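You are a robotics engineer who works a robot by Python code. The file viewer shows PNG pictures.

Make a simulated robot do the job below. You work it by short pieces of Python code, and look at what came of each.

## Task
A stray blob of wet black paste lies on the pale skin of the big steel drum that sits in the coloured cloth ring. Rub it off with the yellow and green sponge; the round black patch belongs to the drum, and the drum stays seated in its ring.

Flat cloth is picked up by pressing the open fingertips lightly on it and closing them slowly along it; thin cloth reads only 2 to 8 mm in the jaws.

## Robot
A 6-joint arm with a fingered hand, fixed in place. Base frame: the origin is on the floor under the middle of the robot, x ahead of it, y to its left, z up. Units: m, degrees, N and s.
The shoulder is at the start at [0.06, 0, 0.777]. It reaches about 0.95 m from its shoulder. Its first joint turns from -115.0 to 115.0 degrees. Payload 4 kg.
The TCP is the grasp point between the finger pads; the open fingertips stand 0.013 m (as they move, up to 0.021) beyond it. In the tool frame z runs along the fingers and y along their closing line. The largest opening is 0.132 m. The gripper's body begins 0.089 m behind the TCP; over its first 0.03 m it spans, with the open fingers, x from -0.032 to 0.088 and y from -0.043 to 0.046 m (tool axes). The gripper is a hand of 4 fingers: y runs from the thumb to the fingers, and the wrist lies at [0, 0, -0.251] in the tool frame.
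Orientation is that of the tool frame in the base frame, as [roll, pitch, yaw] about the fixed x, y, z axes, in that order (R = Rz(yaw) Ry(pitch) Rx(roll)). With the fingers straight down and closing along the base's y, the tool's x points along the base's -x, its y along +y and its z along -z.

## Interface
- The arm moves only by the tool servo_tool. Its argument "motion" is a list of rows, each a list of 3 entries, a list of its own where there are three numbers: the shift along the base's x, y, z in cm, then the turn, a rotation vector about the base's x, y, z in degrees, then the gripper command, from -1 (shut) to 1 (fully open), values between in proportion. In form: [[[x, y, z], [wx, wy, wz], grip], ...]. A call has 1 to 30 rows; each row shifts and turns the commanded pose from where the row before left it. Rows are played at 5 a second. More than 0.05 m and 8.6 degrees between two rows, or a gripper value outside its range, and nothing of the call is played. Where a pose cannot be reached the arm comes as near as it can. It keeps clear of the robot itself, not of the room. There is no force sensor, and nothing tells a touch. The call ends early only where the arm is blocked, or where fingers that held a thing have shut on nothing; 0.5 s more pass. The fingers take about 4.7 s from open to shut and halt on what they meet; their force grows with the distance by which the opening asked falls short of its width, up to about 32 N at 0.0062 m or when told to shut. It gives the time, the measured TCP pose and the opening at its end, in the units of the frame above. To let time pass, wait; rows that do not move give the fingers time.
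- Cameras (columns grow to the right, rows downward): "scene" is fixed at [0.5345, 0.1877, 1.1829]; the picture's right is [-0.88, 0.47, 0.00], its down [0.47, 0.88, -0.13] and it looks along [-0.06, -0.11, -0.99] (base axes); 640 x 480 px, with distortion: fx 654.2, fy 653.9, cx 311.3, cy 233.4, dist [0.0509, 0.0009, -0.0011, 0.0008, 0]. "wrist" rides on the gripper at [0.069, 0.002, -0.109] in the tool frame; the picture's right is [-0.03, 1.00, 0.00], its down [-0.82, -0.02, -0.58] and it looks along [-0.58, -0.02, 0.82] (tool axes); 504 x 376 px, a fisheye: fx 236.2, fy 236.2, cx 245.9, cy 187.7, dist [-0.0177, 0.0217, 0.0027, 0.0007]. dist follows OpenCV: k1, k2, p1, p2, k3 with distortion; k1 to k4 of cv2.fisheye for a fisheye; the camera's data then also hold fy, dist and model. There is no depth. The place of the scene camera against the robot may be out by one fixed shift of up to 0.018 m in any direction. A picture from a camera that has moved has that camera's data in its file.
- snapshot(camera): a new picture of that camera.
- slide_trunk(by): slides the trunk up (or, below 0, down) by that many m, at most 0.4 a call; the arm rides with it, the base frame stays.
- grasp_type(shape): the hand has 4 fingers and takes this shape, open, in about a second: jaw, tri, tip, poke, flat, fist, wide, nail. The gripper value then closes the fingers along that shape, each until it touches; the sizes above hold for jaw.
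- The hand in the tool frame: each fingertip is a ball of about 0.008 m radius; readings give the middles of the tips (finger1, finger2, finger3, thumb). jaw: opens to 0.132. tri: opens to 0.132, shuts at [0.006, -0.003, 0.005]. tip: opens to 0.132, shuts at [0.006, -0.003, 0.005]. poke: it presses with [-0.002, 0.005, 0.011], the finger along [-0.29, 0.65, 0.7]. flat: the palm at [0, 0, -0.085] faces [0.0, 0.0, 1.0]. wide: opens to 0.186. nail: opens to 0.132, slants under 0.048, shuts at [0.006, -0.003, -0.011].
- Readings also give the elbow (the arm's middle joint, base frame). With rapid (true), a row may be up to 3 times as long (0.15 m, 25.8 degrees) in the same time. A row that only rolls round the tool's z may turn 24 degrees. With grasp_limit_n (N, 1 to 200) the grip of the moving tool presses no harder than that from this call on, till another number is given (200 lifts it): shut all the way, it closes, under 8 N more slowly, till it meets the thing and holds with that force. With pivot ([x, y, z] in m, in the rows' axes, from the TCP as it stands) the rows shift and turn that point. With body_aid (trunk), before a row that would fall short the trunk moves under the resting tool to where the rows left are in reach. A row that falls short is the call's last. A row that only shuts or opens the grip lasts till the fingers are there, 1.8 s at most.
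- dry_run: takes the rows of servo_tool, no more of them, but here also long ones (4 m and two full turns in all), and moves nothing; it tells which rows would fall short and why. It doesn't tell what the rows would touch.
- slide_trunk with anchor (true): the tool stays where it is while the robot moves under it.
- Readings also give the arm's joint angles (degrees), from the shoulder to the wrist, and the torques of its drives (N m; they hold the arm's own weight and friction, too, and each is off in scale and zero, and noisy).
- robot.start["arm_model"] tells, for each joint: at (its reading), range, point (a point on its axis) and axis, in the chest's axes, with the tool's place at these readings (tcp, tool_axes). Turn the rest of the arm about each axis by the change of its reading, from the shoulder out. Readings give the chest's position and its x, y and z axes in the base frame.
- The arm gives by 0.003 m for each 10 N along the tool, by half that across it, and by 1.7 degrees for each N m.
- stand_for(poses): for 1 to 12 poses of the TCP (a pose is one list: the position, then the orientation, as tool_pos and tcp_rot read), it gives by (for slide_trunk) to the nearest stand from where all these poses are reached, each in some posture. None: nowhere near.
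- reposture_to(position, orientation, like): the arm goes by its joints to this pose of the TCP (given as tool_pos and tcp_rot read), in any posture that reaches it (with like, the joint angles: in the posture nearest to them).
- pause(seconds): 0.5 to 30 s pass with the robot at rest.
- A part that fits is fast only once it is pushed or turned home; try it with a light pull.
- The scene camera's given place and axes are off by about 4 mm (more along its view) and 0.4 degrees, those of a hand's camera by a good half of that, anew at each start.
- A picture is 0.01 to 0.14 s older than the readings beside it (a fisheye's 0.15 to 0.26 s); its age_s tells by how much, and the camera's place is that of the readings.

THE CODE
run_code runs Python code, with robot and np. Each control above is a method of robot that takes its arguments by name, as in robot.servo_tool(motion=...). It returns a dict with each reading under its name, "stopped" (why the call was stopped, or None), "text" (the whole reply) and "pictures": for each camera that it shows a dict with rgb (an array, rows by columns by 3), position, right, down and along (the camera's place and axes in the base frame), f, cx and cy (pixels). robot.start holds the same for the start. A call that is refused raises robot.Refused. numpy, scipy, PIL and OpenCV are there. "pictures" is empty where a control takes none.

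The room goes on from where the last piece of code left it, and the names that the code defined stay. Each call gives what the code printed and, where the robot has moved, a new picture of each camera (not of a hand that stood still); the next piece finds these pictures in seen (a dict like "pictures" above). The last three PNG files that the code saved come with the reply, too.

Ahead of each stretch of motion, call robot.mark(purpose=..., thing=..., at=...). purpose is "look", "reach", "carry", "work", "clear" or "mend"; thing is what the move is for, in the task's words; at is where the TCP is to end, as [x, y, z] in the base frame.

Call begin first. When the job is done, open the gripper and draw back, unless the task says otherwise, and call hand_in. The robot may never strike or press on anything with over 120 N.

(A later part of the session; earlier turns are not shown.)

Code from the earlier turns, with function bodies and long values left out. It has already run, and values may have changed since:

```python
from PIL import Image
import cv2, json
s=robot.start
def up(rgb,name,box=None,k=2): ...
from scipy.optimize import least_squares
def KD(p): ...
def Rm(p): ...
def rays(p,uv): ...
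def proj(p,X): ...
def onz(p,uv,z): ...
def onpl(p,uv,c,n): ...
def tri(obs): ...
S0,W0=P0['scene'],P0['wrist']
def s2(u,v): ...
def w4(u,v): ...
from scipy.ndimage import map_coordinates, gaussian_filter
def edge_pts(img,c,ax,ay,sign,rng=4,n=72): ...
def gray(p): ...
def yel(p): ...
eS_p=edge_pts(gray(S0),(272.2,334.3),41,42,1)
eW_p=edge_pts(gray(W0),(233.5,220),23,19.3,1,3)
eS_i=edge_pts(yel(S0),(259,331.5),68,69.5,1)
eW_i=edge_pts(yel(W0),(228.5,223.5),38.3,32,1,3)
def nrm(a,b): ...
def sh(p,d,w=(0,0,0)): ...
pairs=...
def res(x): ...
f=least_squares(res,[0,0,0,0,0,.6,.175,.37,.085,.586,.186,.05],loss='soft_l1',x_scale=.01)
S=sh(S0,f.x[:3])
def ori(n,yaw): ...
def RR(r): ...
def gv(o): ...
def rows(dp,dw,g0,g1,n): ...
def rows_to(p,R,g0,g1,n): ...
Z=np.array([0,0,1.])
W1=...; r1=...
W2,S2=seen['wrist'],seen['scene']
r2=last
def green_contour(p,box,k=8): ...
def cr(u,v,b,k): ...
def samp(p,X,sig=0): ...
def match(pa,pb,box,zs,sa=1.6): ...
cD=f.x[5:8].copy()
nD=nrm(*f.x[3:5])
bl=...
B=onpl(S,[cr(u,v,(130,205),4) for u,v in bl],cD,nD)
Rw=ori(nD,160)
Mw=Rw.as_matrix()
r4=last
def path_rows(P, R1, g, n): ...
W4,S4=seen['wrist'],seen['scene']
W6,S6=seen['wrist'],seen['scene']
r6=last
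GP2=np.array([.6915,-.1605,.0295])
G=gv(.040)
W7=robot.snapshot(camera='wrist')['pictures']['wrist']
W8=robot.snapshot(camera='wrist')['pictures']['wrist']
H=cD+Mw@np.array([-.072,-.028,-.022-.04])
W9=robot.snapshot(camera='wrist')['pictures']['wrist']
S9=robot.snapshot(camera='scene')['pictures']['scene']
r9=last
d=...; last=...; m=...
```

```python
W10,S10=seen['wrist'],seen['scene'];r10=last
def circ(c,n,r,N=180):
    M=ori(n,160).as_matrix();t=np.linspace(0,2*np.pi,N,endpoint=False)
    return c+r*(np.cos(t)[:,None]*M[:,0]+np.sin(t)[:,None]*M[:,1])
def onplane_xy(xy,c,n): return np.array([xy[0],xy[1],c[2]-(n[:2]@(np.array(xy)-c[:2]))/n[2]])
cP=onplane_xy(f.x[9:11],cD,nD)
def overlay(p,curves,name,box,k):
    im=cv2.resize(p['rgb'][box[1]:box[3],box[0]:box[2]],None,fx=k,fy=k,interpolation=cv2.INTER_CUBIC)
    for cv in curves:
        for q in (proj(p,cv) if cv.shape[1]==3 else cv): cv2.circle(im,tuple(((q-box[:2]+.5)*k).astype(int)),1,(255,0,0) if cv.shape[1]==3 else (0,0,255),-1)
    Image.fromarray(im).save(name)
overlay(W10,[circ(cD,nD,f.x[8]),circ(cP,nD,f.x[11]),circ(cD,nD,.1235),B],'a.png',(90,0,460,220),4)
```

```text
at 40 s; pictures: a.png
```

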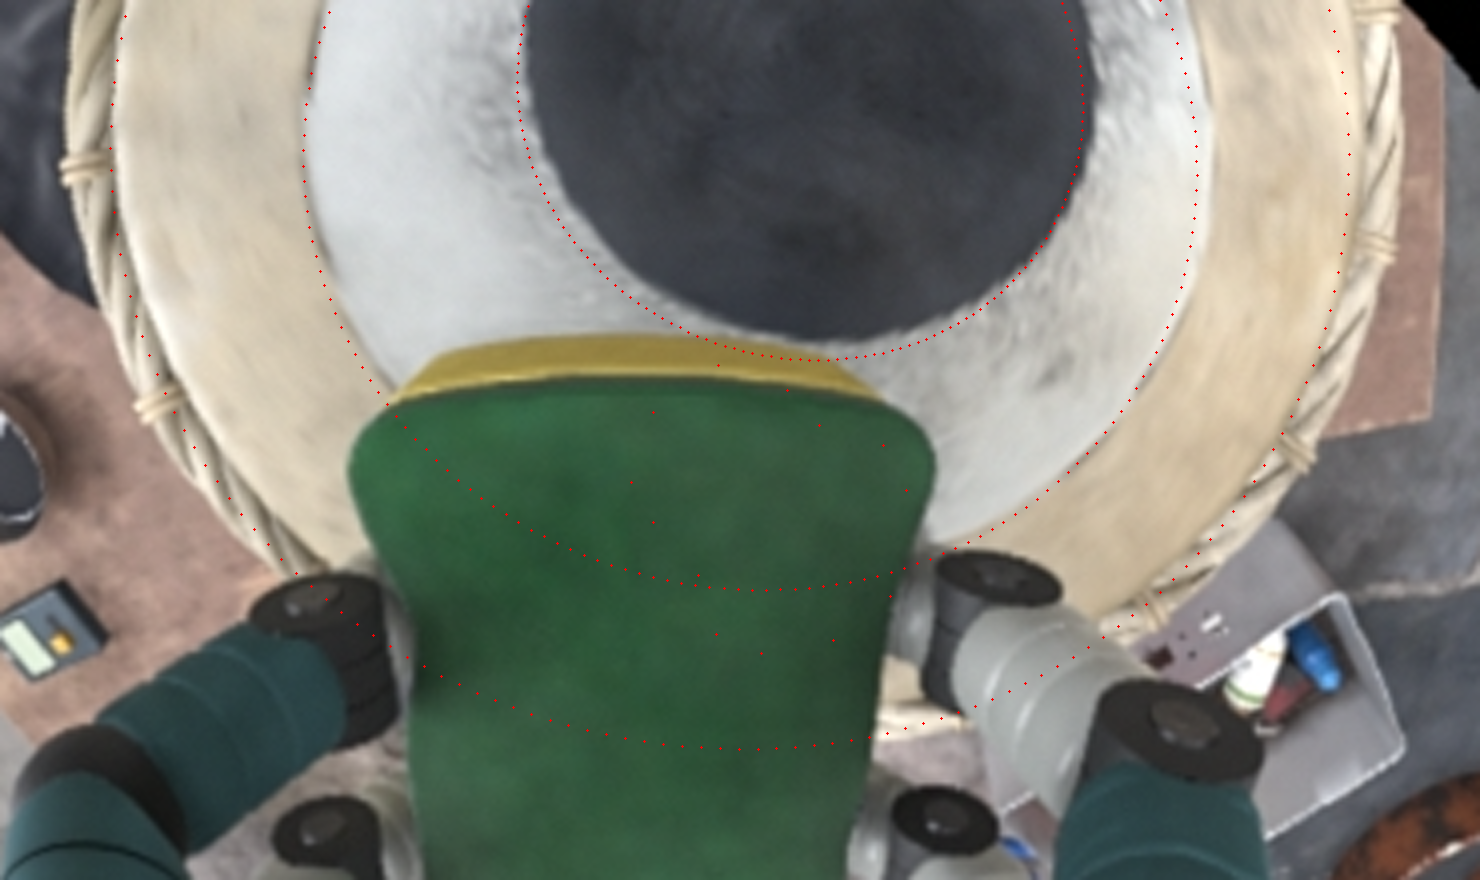

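```python
def edges_along(p,img,c,n,r,ok,rng=.007,N=120):
    out=[];ss=np.arange(-rng,rng,.0001)
    for X in circ(c,n,r,N):
        d=(X-c)/r;q=proj(p,X+ss[:,None]*d)
        if not all(ok(a) for a in q[::10]): continue
        v=gaussian_filter(map_coordinates(img,[q[:,1],q[:,0]],order=3),3);g=np.gradient(v);i=np.argmax(g)
        if 3<i<len(ss)-4: out.append(q[i])
    return np.array(out)
ok=lambda a: a[1]>2 and not(175<a[0]<328 and a[1]>84) and a[1]<135
e10p=edges_along(W10,gray(W10),cP,nD,f.x[11],ok);e10i=edges_along(W10,yel(W10),cD,nD,f.x[8],ok)
# mat correspondences through orthophotos
def ortho(p,c,z,h=.045,st=.0015):
    g=np.arange(-h,h+1e-9,st);X=np.dstack(np.meshgrid(c[0]+g,c[1]+g)+(np.full((len(g),)*2,z),)) if isinstance(np.meshgrid(g,g),tuple) else np.dstack(np.meshgrid(c[0]+g,c[1]+g)+[np.full((len(g),)*2,z)])
    A=gaussian_filter(samp(p,X),1.3);return (A-gaussian_filter(A,8)).astype(np.float32)
views={'W0':(W0,s),'W1':(W1,r1),'W2':(W2,r2),'W6':(W6,r6),'W10':(W10,r10),'W4':(W4,r4),'W9':(W9,r9)}
tracks=[]
for c,vs in [((.66,-.06),['W0','W1','W2','W4','W9']),((.86,-.21),['W1','W2','W6']),((.76,-.03),['W1','W2','W4','W9']),((.86,-.05),['W1','W2']),((.40,.05),['W0']),((.45,.36),['W0']),((.40,.30),['W0']),((.83,-.13),['W1','W2','W10']),((.5,-.36),['W1'])]:
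    A=ortho(S,c,.01,.033);tr=[('S',proj(S,[*c,.01])[0])]
    for v in vs:
        Bq=ortho(views[v][0],c,.01,.048);R_=cv2.matchTemplate(Bq,A,cv2.TM_CCOEFF_NORMED)
        R2=cv2.resize(R_,None,fx=10,fy=10,interpolation=cv2.INTER_CUBIC);j,i=np.unravel_index(R2.argmax(),R2.shape)
        d=((np.array([i,j])+.5)/10-.5-(R_.shape[0]-1)/2)*.0015
        print(c,v,d.round(4),round(float(R2.max()),2))
        if R2.max()>.75: tr.append((v,proj(views[v][0],[c[0]+d[0],c[1]+d[1],.01])[0]))
    if len(tr)>1: tracks.append((c,tr))
tipW=np.array([cr(u,v,(180,110),7) for u,v in[(556,250),(552,646),(336,640),(322,250)]])
T4=RR(r4).apply(r4['fingertips'])+r4['tool_pos']
tipS=np.array([cr(u,v,(0,50),8) for u,v in[(494,511),(521,395)]])
vk=list(views)
def cams(x):
    o={'S':sh(S0,x[:3],x[12:15])}
    for i,k in enumerate(vk):
        w,r=views[k];R=RR(r);e=x[22+6*i:28+6*i];o[k]=sh(w,R.apply(x[15:18])+e[:3],R.apply(x[18:21])+e[3:])
    return o
def res2(x):
    cm=cams(x);n=nrm(*x[3:5]);c=x[5:8];cp=onplane_xy(x[9:11],c,n);r=[]
    for k,e,cc,rr,sg in[('S',eS_i,c,x[8],.001),('W0',eW_i,c,x[8],.002),('S',eS_p,cp,x[11],.001),('W0',eW_p,cp,x[11],.002),('W10',e10i,c,x[8],.001),('W10',e10p,cp,x[11],.001)]:
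        r+=list((np.linalg.norm(onpl(cm[k],e,c,n)-cc,axis=1)-rr)/sg)
    for _,tr in tracks:
        X=np.array([onz(cm[k],uv,x[21])[0,:2] for k,uv in tr]);w=np.array([1/(.002 if k=='W0' else .0008) for k,_ in tr])
        r+=list(((X-np.average(X,0,w**2))*w[:,None]).ravel())
    r+=list((proj(cm['W4'],T4)-tipW).ravel()/1.2)+list((proj(cm['S'],T4[[0,3]])-tipS).ravel()/1.)
    for a,b,z in pairs[:5]:
        d1=rays(cm['S'],s2(*a))[0];d2=rays(cm['W0'],w4(*b))[0];m=np.cross(d1,d2);m/=np.linalg.norm(m)
        r.append((cm['S']['position']-cm['W0']['position'])@m/.0015)
    r+=list(x[:3]/.01)+list(x[12:15]/.006)+list(x[15:18]/.0025)+list(x[18:21]/.004)
    r+=list((x[22:].reshape(-1,6)/([.0006]*3+[.0008]*3)).ravel())
    return np.array(r)
x0=np.r_[f.x,np.zeros(9),.01,np.zeros(6*len(vk))]
f2=least_squares(res2,x0,loss='soft_l1',x_scale=.01)
sd=np.sqrt(np.diag(np.linalg.inv(f2.jac.T@f2.jac)))
np.set_printoptions(suppress=True)
print(f2.x[:22].round(4));print(sd[:22].round(4));print(np.percentile(abs(f2.fun),[50,90,99]))
cm=cams(f2.x);cD=f2.x[5:8].copy();nD=nrm(*f2.x[3:5]);cP=onplane_xy(f2.x[9:11],cD,nD)
print('TCP height over the head',(np.array(r10['tool_pos'])-cD)@nD,'tilt diff',np.degrees(RR(r10).inv().apply(nD)[:2]))
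overlay(cm['W10'],[circ(cD,nD,f2.x[8]),circ(cP,nD,f2.x[11]),circ(cD,nD,.1235),e10i,e10p],'a.png',(90,0,460,220),4)
```

```text
(0.66, -0.06) W0 [0.0008 0.0139] 0.45
(0.66, -0.06) W1 [0.0022 0.0002] 0.58
(0.66, -0.06) W2 [ 0.004 -0.002] 0.32
(0.66, -0.06) W4 [0.0022 0.0008] 0.58
(0.66, -0.06) W9 [0.0023 0.001 ] 0.58
(0.86, -0.21) W1 [0.0034 0.0053] 0.95
(0.86, -0.21) W2 [0.0058 0.004 ] 0.93
(0.86, -0.21) W6 [0.0053 0.005 ] 0.93
(0.76, -0.03) W1 [0.002  0.0037] 0.71
(0.76, -0.03) W2 [0.0025 0.0061] 0.64
(0.76, -0.03) W4 [0.0022 0.0047] 0.7
(0.76, -0.03) W9 [0.001  0.0058] 0.37
(0.86, -0.05) W1 [0.0022 0.0037] 0.97
(0.86, -0.05) W2 [-0.0155  0.0052] 0.29
(0.4, 0.05) W0 [-0.0004 -0.0025] 0.95
(0.45, 0.36) W0 [-0.0026 -0.0017] 0.91
(0.4, 0.3) W0 [-0.0026 -0.0026] 0.87
(0.83, -0.13) W1 [0.0023 0.0035] 0.92
(0.83, -0.13) W2 [-0.0025  0.0098] 0.17
(0.83, -0.13) W10 [-0.0155 -0.0023] 0.09
(0.5, -0.36) W1 [0.0022 0.0038] 0.65
[ 0.0035  0.0059 -0.0098 -0.1463  0.12    0.6024  0.1783  0.3674  0.0834
  0.5908  0.189   0.0506  0.0003 -0.0026  0.0128  0.0002 -0.0019  0.0052
 -0.0007  0.0009 -0.0028  0.0064]
[0.0024 0.0021 0.0027 0.0076 0.0085 0.0014 0.0011 0.0021 0.0003 0.0015
 0.0011 0.0002 0.0023 0.0031 0.0028 0.0011 0.0008 0.002  0.0022 0.0023
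 0.0029 0.0025]
[0.23956019 0.59233453 2.5405019 ]
TCP height over the head 0.0639170937907865 tilt diff [ 0.08916931 -0.07529757]
at 40 s; pictures: a.png
```

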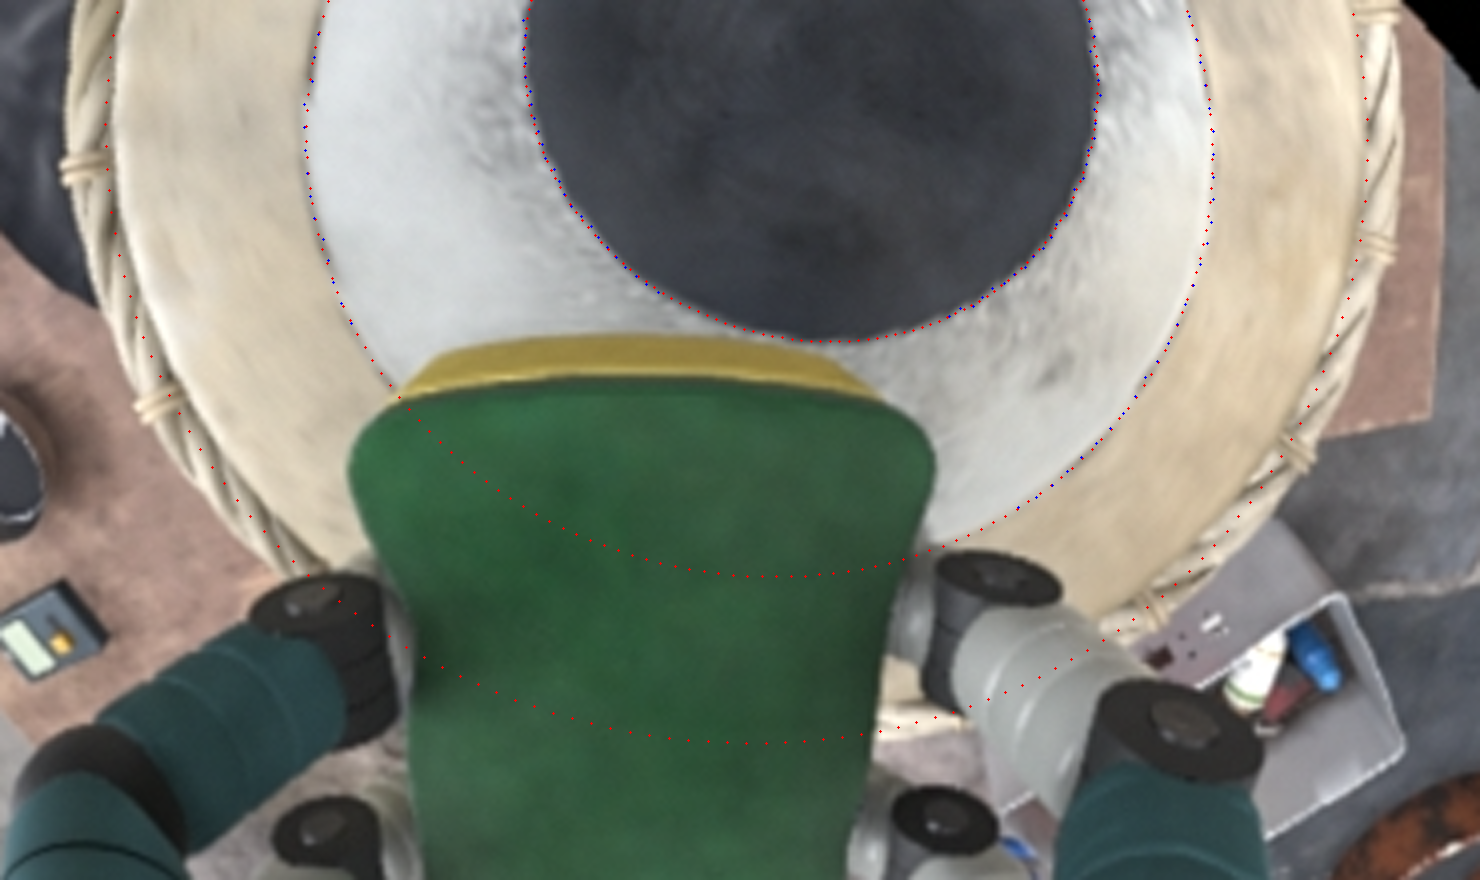

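```python
Rw=ori(nD,160);Mw=Rw.as_matrix()
B=onpl(cm['S'],[cr(u,v,(130,205),4) for u,v in bl],cD,nD);print(((B-cD)@Mw)[:,:2].round(3).T,(cP-cD)@Mw)
def D(x,y,h): return cD+Mw@np.array([x,y,-h])
def inD(r): return ((np.array(r['tool_pos'])-cD)@Mw*[1,1,-1]).round(4)
A=D(-.071,-.030,.0205)
robot.mark(purpose='work',thing='blob of black paste on the drum skin',at=A.tolist())
last=robot.servo_tool(motion=rows(A-last['tool_pos'],[0,0,0],G,G,7));print(last['text'],inD(last))
W11=robot.snapshot(camera='wrist')['pictures']['wrist'];r11=last
def wc(w,r): R=RR(r);return sh(w,R.apply(f2.x[15:18]),R.apply(f2.x[18:21]))
CV=[circ(cD,nD,f2.x[8]),circ(cP,nD,f2.x[11]),B]
overlay(wc(W11,last),CV,'a.png',(60,0,460,280),3)
```

```text
[[-0.06  -0.046 -0.037 -0.042 -0.049 -0.052 -0.061 -0.085 -0.095 -0.098
  -0.094 -0.08  -0.069]
 [-0.026 -0.022 -0.01   0.003  0.01   0.022  0.028  0.027  0.016  0.001
  -0.009 -0.013 -0.022]] [ 0.01483891  0.00631079 -0.        ]
t: 42.1
tool_pos: [0.6569, 0.1286, 0.4038]
tcp_rot: [-176.4, 10.0, 160.6]
opening: 0.0383
shape: jaw
fingertips: [[0.018, 0.0299, 0.0054], [-0.0176, 0.0297, 0.0056], [-0.0183, -0.0286, 0.0068], [0.0189, -0.0276, 0.0054]]
joint angles: [-15.7, 66.6, 0.0, 76.6, -16.6, 31.8, -40.7]
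joint torques: [0.0, -21.69, 0.1, -4.13, -0.14, -0.27, -0.07]
elbow: [0.4181, 0.1002, 0.8673]
joints allow a turn about the tool's z of: [210.0, -130.0]
trunk travel left (down, up): [-0.458, 0.532]
chest position: [-0.0002, -0.0003, 0.7481]
chest axes: [[1.0, 0.0, 0.0001], [0.0, 1.0, 0.0], [-0.0001, 0.0, 1.0]] [-0.0732 -0.0303  0.0221]
at 42 s; pictures: scene, wrist, a.png
```

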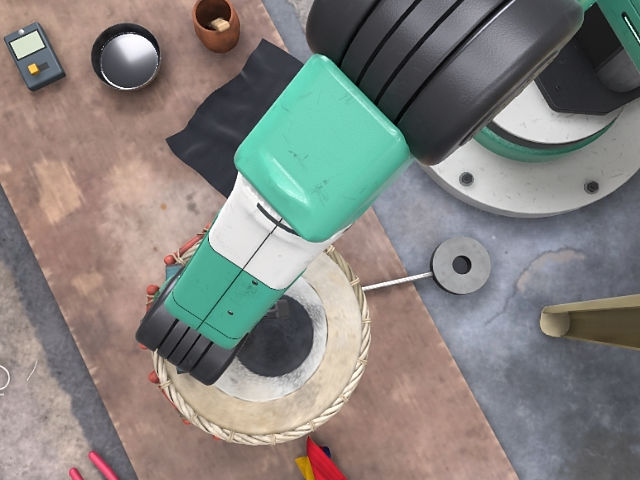

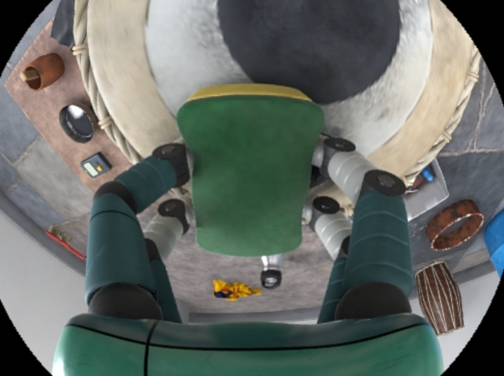

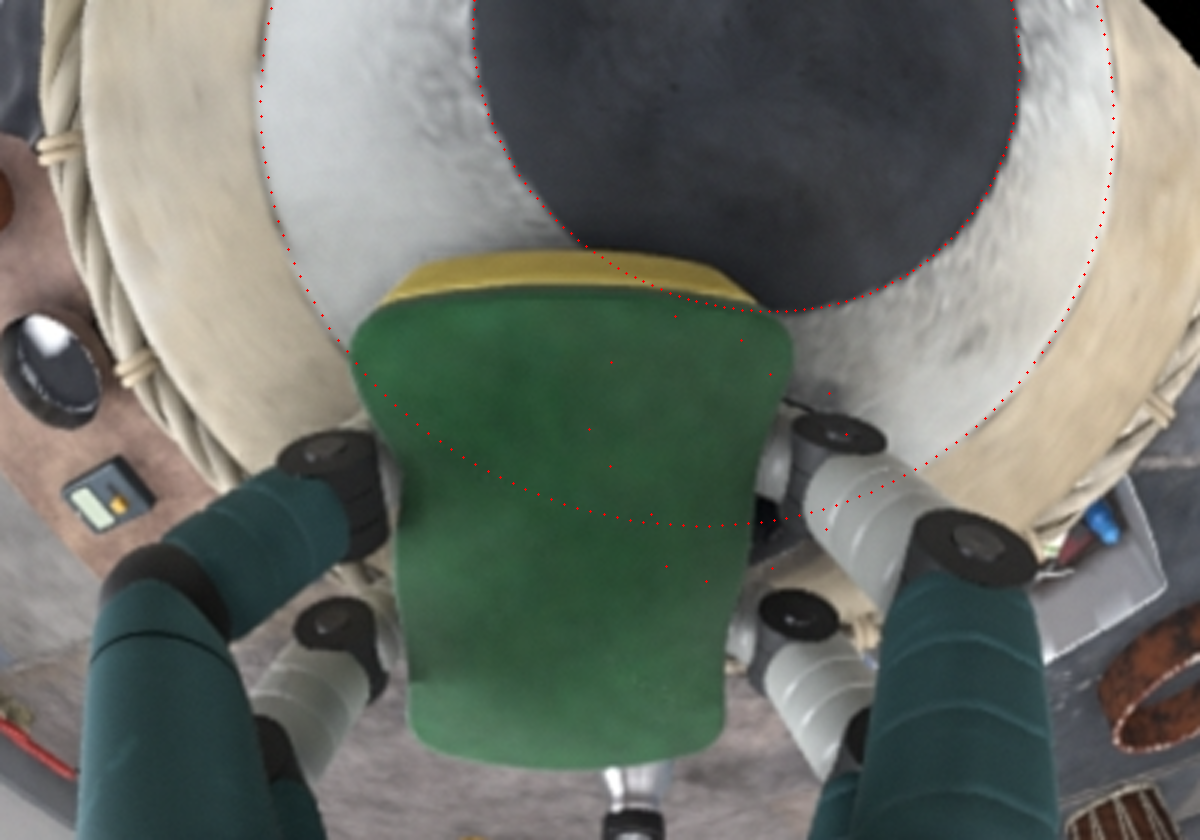

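```python
def sp_stats(w):
    c=green_contour(w,(160,70,345,275));M=cv2.moments(c.astype(np.float32))
    a=w['rgb'].astype(float)[70:110,235:265].mean(1);y=a[:,0]-a[:,2];ss=np.arange(0,39,.1);v=map_coordinates(y,[ss],order=3);k=ss[v>v.max()/2]+70
    return dict(size=round(M['m00']**.5,2),cx=round(M['m10']/M['m00'],2),cy=round(M['m01']/M['m00'],2),lo=c.min(0).round(1),hi=c.max(0).round(1),yellow=(k.min().round(1),k.max().round(1)))
for w in(W7,W8,W9,W10,W11): print(sp_stats(w))
d=np.abs(W11['rgb'].astype(int)-W10['rgb']).clip(0,63).astype(np.uint8)*4
up(d,'a.png',(130,60,370,280),4)
```

```text
{'size': 132.05, 'cx': 248.45, 'cy': 170.97, 'lo': array([174.1,  95.8]), 'hi': array([321.9, 259.8]), 'yellow': (np.float64(82.3), np.float64(94.1))}
{'size': 136.53, 'cx': 250.0, 'cy': 170.98, 'lo': array([176.2,  95.7]), 'hi': array([324.8, 257.3]), 'yellow': (np.float64(82.6), np.float64(94.2))}
{'size': 137.4, 'cx': 249.49, 'cy': 170.56, 'lo': array([175.7,  94.3]), 'hi': array([323.7, 257.3]), 'yellow': (np.float64(81.7), np.float64(93.1))}
{'size': 136.2, 'cx': 249.51, 'cy': 170.1, 'lo': array([176.4,  94.7]), 'hi': array([323.3, 255.8]), 'yellow': (np.float64(83.5), np.float64(93.3))}
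{'size': 136.7, 'cx': 249.59, 'cy': 170.88, 'lo': array([175.4,  95.8]), 'hi': array([324.4, 256.4]), 'yellow': (np.float64(83.4), np.float64(94.3))}
at 42 s; pictures: a.png
```

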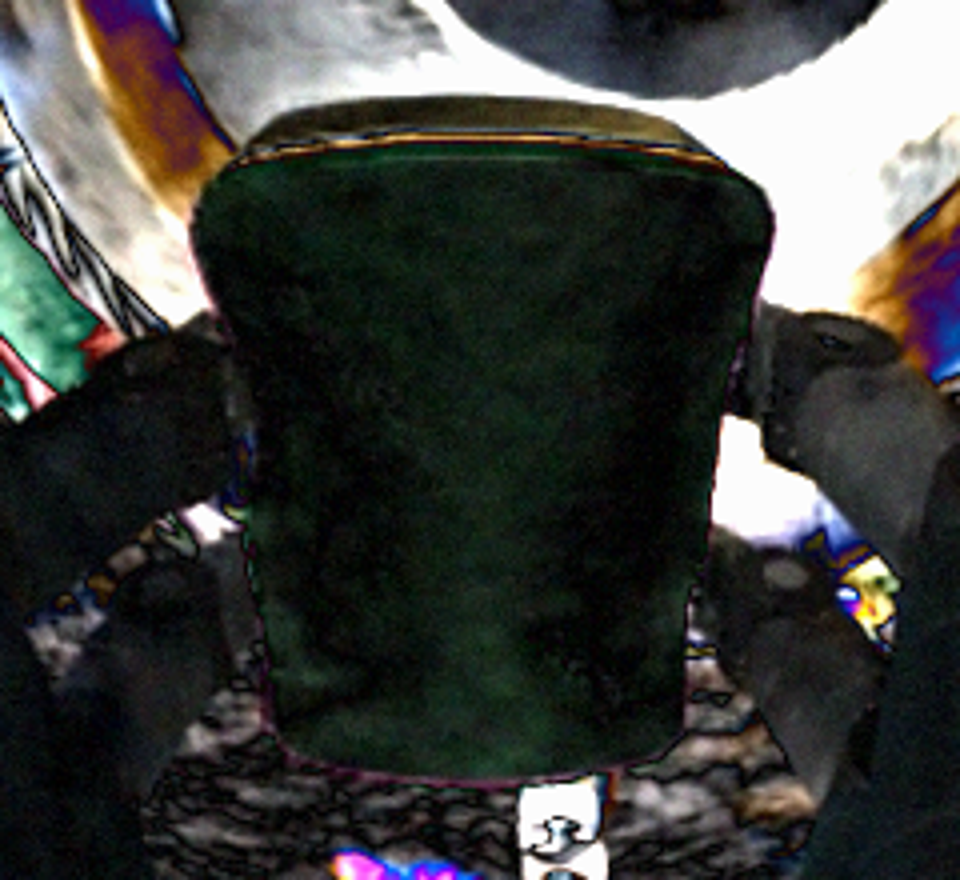

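```python
def drows(pts,g=None):
    pts=np.array(pts,float);return [[((Mw@(d*[1,1,-1]))*100).tolist(),[0,0,0],G if g is None else g] for d in np.diff(pts,axis=0)]
cur=np.array([-.073,-.030,.022])
t=np.linspace(0,1,10);u=t*t*(3-2*t)
pts=[cur]+[[-.073+.003*k,-.030+.075*k,.0195] for k in u]
robot.mark(purpose='work',thing='blob of black paste on the drum skin',at=D(*pts[-1]).tolist())
last=robot.servo_tool(motion=drows(pts));cur=np.array(pts[-1]);print(last['text'],inD(last))
W12=robot.snapshot(camera='wrist')['pictures']['wrist'];r12=last;print(sp_stats(W12))
overlay(wc(W12,last),CV,'a.png',(40,0,440,280),3)
```

```text
t: 44.7
tool_pos: [0.6799, 0.1991, 0.3973]
tcp_rot: [-176.2, 10.0, 160.5]
opening: 0.039
shape: jaw
fingertips: [[0.018, 0.0299, 0.0054], [-0.0176, 0.0297, 0.0056], [-0.0183, -0.0286, 0.0068], [0.0189, -0.0276, 0.0054]]
joint angles: [-21.4, 73.4, 0.0, 60.2, -13.9, 42.1, -38.8]
joint torques: [-1.13, -21.91, 0.1, -4.66, 0.19, -0.5, -0.1]
elbow: [0.4192, 0.1399, 0.8236]
joints allow a turn about the tool's z of: [210.0, -130.0]
trunk travel left (down, up): [-0.458, 0.532]
chest position: [-0.0003, -0.0004, 0.748]
chest axes: [[1.0, 0.0, 0.0003], [0.0, 1.0, 0.0001], [-0.0003, -0.0001, 1.0]] [-0.0704  0.0441  0.0207]
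{'size': 137.21, 'cx': 249.06, 'cy': 172.69, 'lo': array([172.7,  97.4]), 'hi': array([323.7, 258.7]), 'yellow': (np.float64(83.7), np.float64(95.4))}
at 45 s; pictures: scene, wrist, a.png
```

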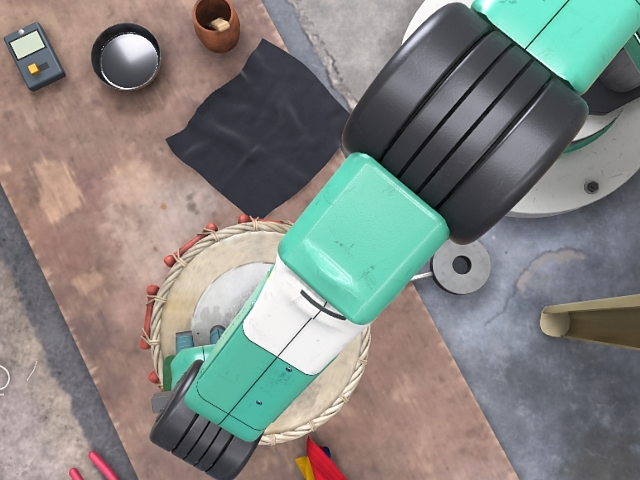

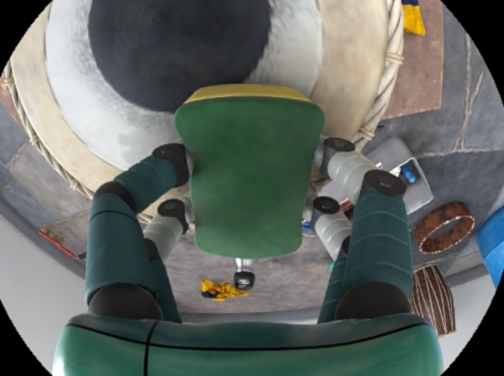

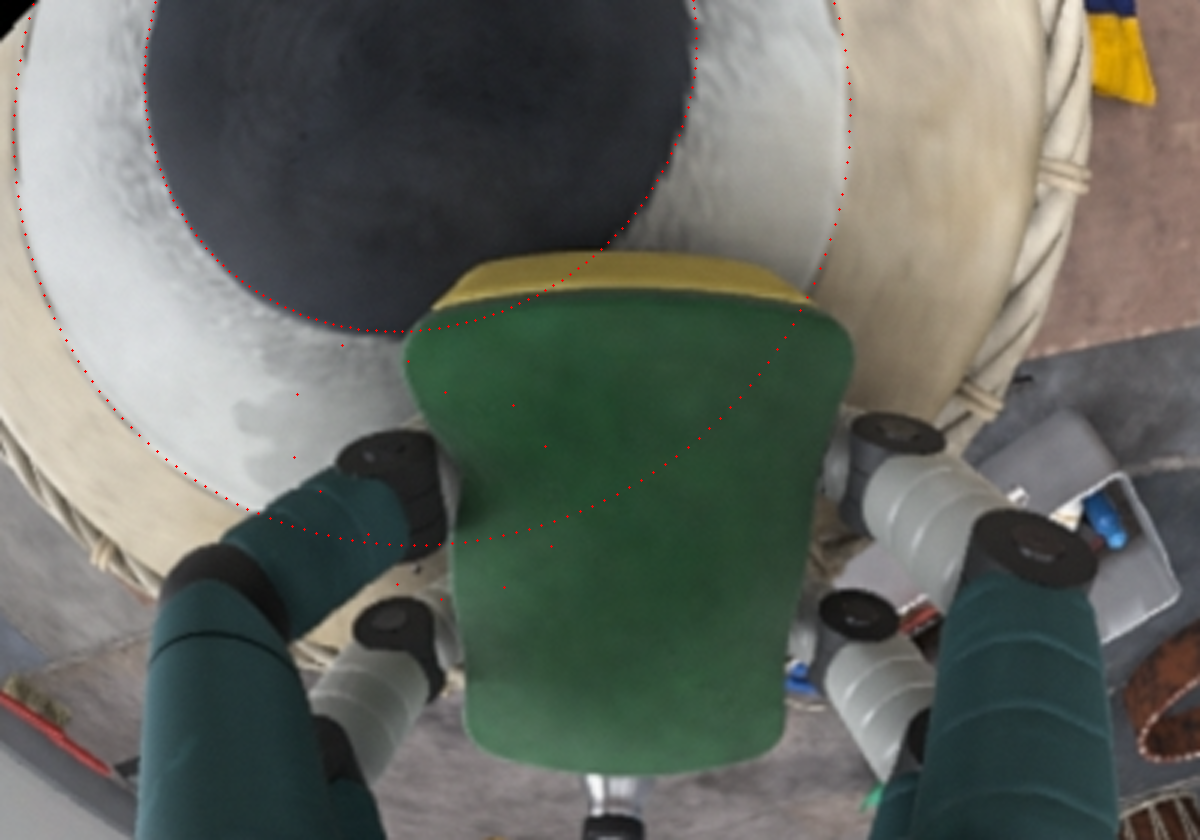

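```python
S12=seen['scene']
a=np.hstack([S0['rgb'][250:400,135:265],S12['rgb'][250:400,135:265]]);up(a,'a.png',None,6)
up(W12['rgb'],'b.png',(80,85,220,235),7)
```

```text
at 45 s; pictures: a.png, b.png
```

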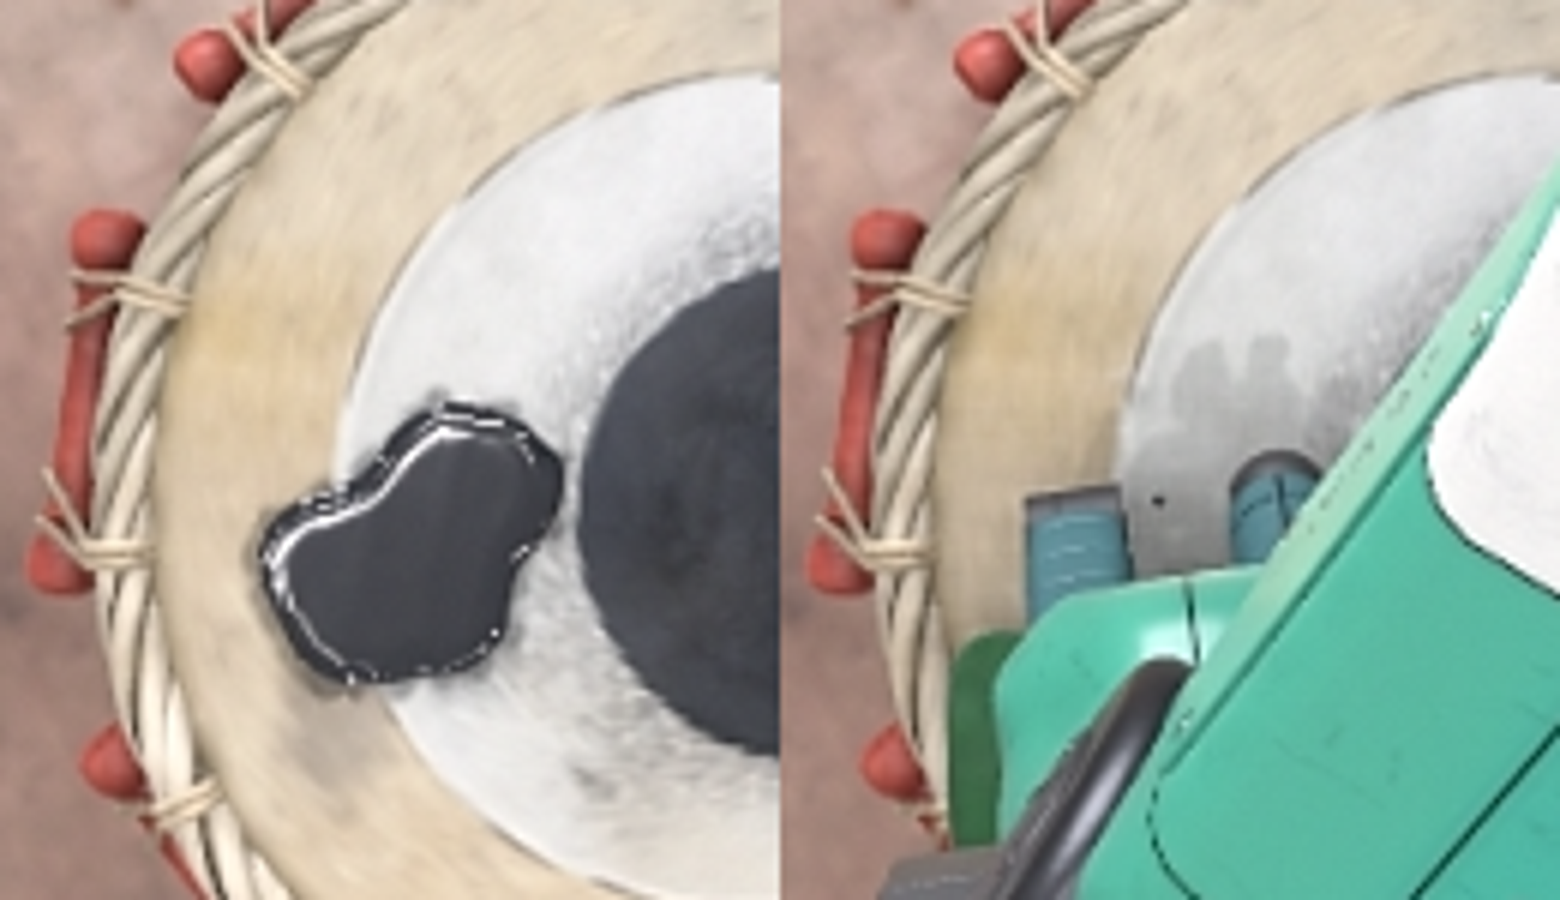

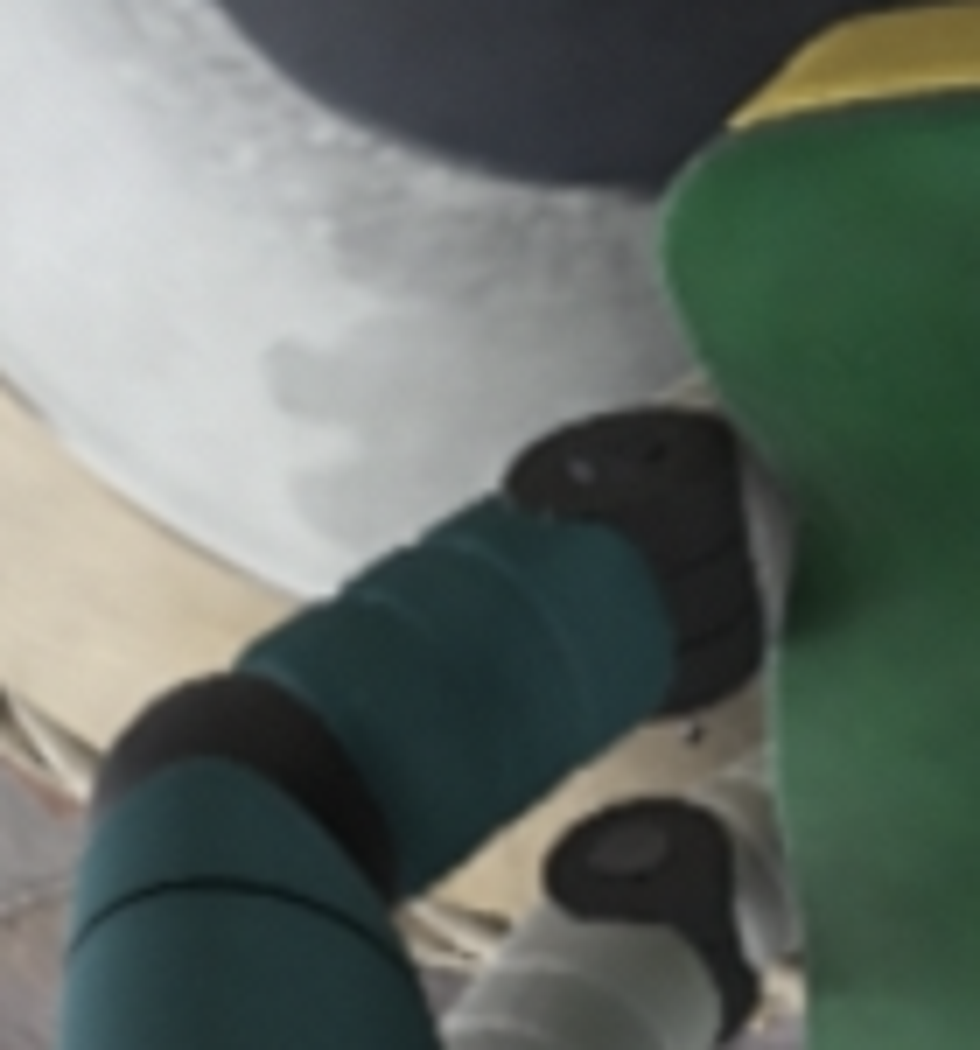

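```python
def stroke(a,b,n,bow=0):
    t=np.linspace(0,1,n+1)[1:];u=(1-np.cos(np.pi*t))/2;a=np.array(a,float);b=np.array(b,float)
    P=a+(b-a)*u[:,None];P[:,0]+=bow*np.sin(np.pi*t);P[:,2]=b[2];return list(P)
h=.0185
p1,p2,p3=[-.070,-.048,h],[-.068,.045,h],[-.069,-.052,h]
pts=[cur]+stroke(cur,p1,9,-.005)+stroke(p1,p2,9,.002)+stroke(p2,p3,9,-.003)
robot.mark(purpose='work',thing='blob of black paste on the drum skin',at=D(*pts[-1]).tolist())
last=robot.servo_tool(motion=drows(pts));cur=np.array(pts[-1]);print(last['text'],inD(last))
W13=robot.snapshot(camera='wrist')['pictures']['wrist'];r13=last;print(sp_stats(W13))
overlay(wc(W13,last),CV[:2],'a.png',(80,0,480,280),3)
up(W13['rgb'],'b.png',(290,70,460,230),7)
```

```text
t: 51.5
tool_pos: [0.6464, 0.1089, 0.4026]
tcp_rot: [-176.6, 10.1, 160.5]
opening: 0.0392
shape: jaw
fingertips: [[0.0181, 0.0315, 0.0056], [-0.0179, 0.03, 0.0059], [-0.0183, -0.0286, 0.0068], [0.0189, -0.0276, 0.0054]]
joint angles: [-14.1, 65.1, 0.0, 81.1, -17.9, 28.4, -40.7]
joint torques: [0.89, -19.8, 0.46, -2.32, -0.24, 0.08, -0.03]
elbow: [0.419, 0.0893, 0.8773]
joints allow a turn about the tool's z of: [210.0, -130.0]
trunk travel left (down, up): [-0.458, 0.532]
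chest position: [-0.0003, -0.0004, 0.748]
chest axes: [[1.0, 0.0, 0.0003], [0.0, 1.0, 0.0001], [-0.0003, -0.0001, 1.0]] [-0.0696 -0.0523  0.0201]
{'size': 137.65, 'cx': 250.58, 'cy': 172.99, 'lo': array([175.3,  97.8]), 'hi': array([326.8, 259.3]), 'yellow': (np.float64(84.0), np.float64(95.9))}
at 52 s; pictures: scene, wrist, a.png, b.png
```

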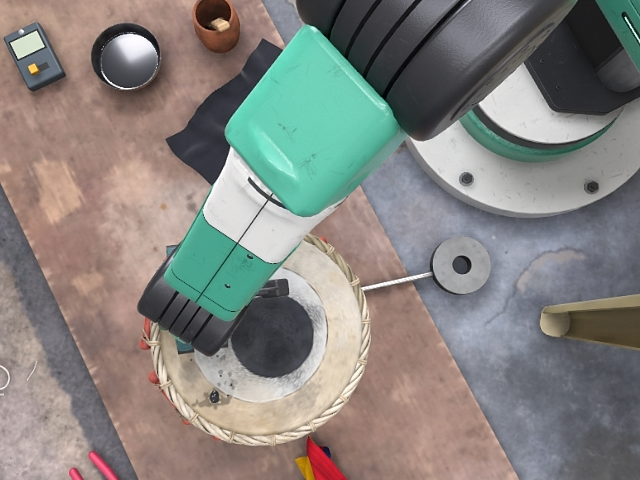

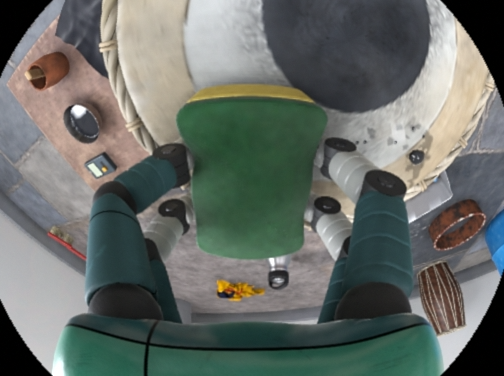

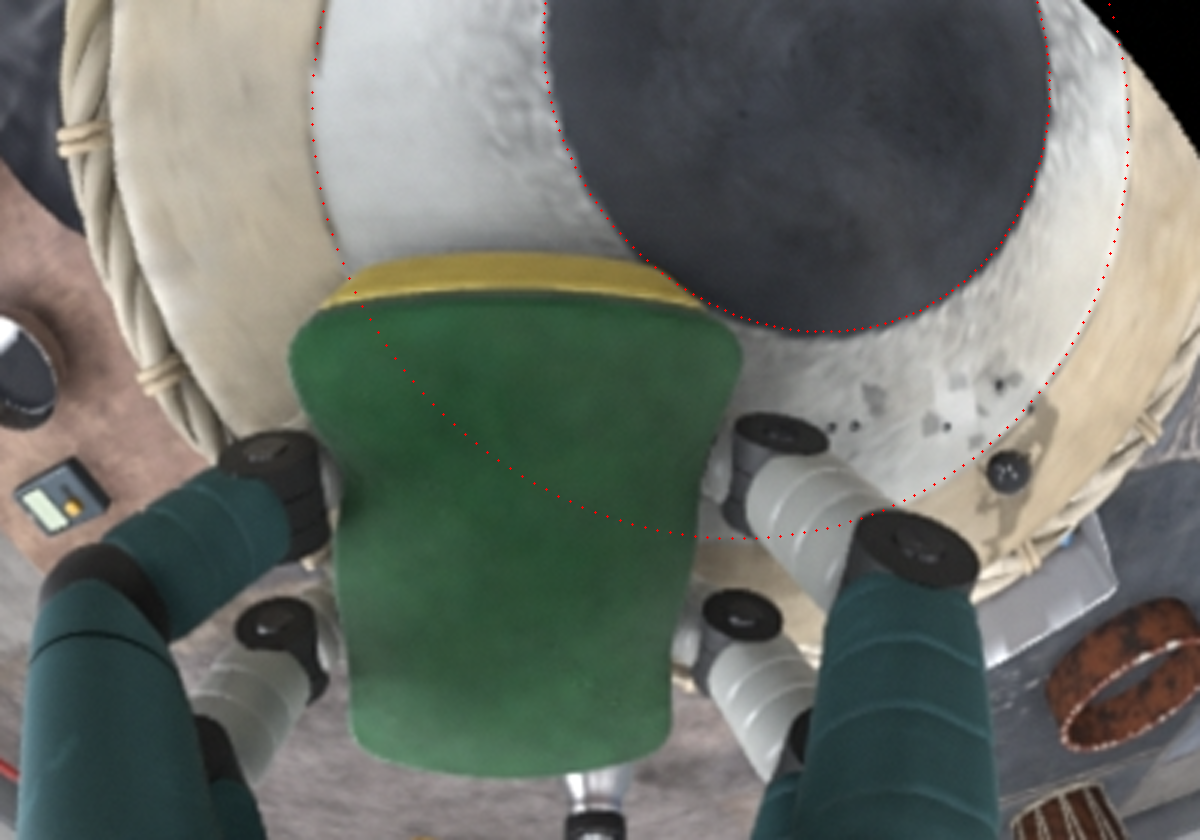

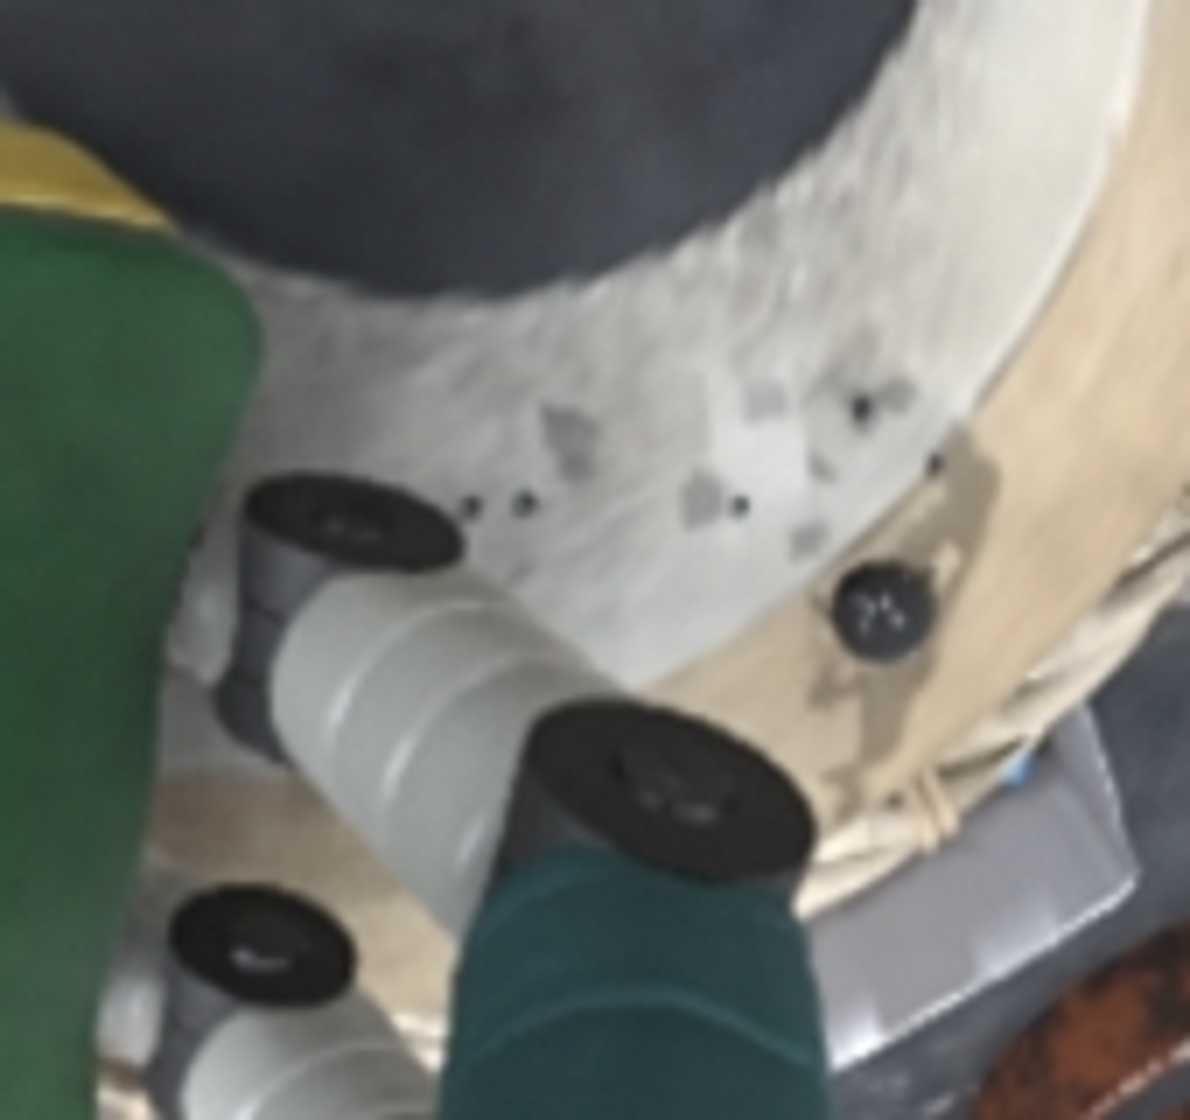

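```python
S13=seen['scene']
def sc(p): return sh(p,f2.x[:3],f2.x[12:15])
def head(p,st=.0003):
    g=np.arange(-.14,.14,st);Y,X=np.meshgrid(g,-g)
    P=cD+X[...,None]*Mw[:,0]+Y[...,None]*Mw[:,1];uv=proj(p,P.reshape(-1,3)).reshape(X.shape+(2,)).astype(np.float32)
    im=cv2.remap(p['rgb'],uv[...,0],uv[...,1],cv2.INTER_CUBIC)
    for k in range(-12,13,2):
        i=int((k/100+.14)/st);cv2.putText(im,str(k),(i-8,14),0,.45,(255,0,0),1);cv2.putText(im,str(-k),(2,i+4),0,.45,(255,0,0),1)
    return im
up(np.hstack([head(sc(S0),.00035),head(sc(S13),.00035)]),'a.png',None,1)
q=[cr(u,v,(290,70),7) for u,v in[(882,610),(965,420),(995,480),(870,770),(850,810),(862,408),(737,503),(525,503),(470,505),(570,440)]]
print(((onpl(wc(W13,r13),q,cD,nD)-cD)@Mw)[:,:2].round(3))
```

```text
[[-0.065  0.068]
 [-0.043  0.072]
 [-0.049  0.079]
 [-0.085  0.075]
 [-0.09   0.074]
 [-0.043  0.058]
 [-0.054  0.045]
 [-0.055  0.021]
 [-0.056  0.015]
 [-0.049  0.025]]
at 52 s; pictures: a.png
```

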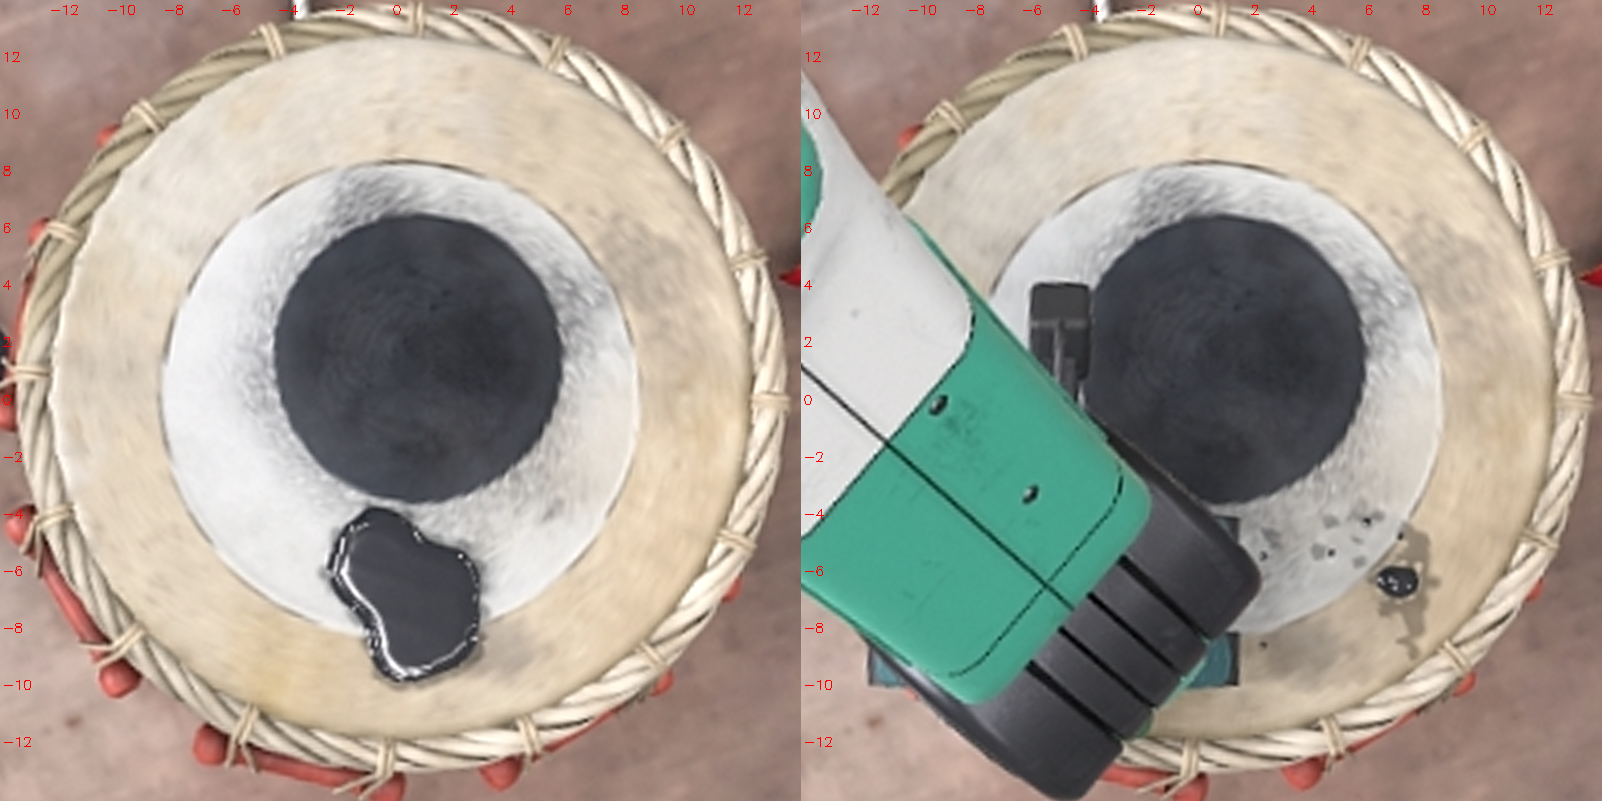

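```python
e=np.array([-.062,.078,.0185])
t=np.linspace(0,1,15);u=t*t*(3-2*t)
Pc=np.array([cur,cur+[0,0,.032],e+[0,.004,.036],e])
pts=[(1-k)**3*Pc[0]+3*(1-k)**2*k*Pc[1]+3*(1-k)*k*k*Pc[2]+k**3*Pc[3] for k in u]
m=drows(pts);d=robot.dry_run(motion=m);print(d['text'])
if 'every row' in d['text']:
    robot.mark(purpose='work',thing='rest of the black paste on the drum skin',at=D(*e).tolist())
    last=robot.servo_tool(motion=m);cur=e;print(last['text'],inD(last))
def look():
    global Wn,Sn
    Wn=robot.snapshot(camera='wrist')['pictures']['wrist'];Sn=robot.snapshot(camera='scene')['pictures']['scene'];print(sp_stats(Wn))
    up(np.hstack([head(wc(Wn,last),.00035),head(sc(Sn),.00035)]),'a.png',None,1)
look()
```

```text
every row is in reach
fingertips at the last pose, as now bent (base frame): [[0.678, 0.267, 0.38], [0.711, 0.254, 0.386], [0.691, 0.199, 0.39], [0.657, 0.212, 0.383]]
t: 55.6
tool_pos: [0.6833, 0.2341, 0.394]
tcp_rot: [-176.4, 10.0, 160.4]
opening: 0.0392
shape: jaw
fingertips: [[0.0181, 0.0315, 0.0056], [-0.0179, 0.03, 0.0059], [-0.0183, -0.0286, 0.0068], [0.0189, -0.0276, 0.0054]]
joint angles: [-24.1, 76.7, 0.0, 52.6, -13.1, 46.7, -37.4]
joint torques: [-0.57, -22.84, 0.29, -3.48, -0.17, -0.56, 0.04]
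elbow: [0.4112, 0.1571, 0.8022]
joints allow a turn about the tool's z of: [210.0, -130.0]
trunk travel left (down, up): [-0.458, 0.532]
chest position: [-0.0003, -0.0004, 0.7481]
chest axes: [[1.0, 0.0, 0.0004], [0.0, 1.0, 0.0001], [-0.0004, -0.0001, 1.0]] [-0.0615  0.0783  0.0211]
{'size': 137.13, 'cx': 250.2, 'cy': 172.8, 'lo': array([174.3,  97.9]), 'hi': array([325.1, 258.6]), 'yellow': (np.float64(83.6), np.float64(95.8))}
at 56 s; pictures: scene, wrist, a.png
```

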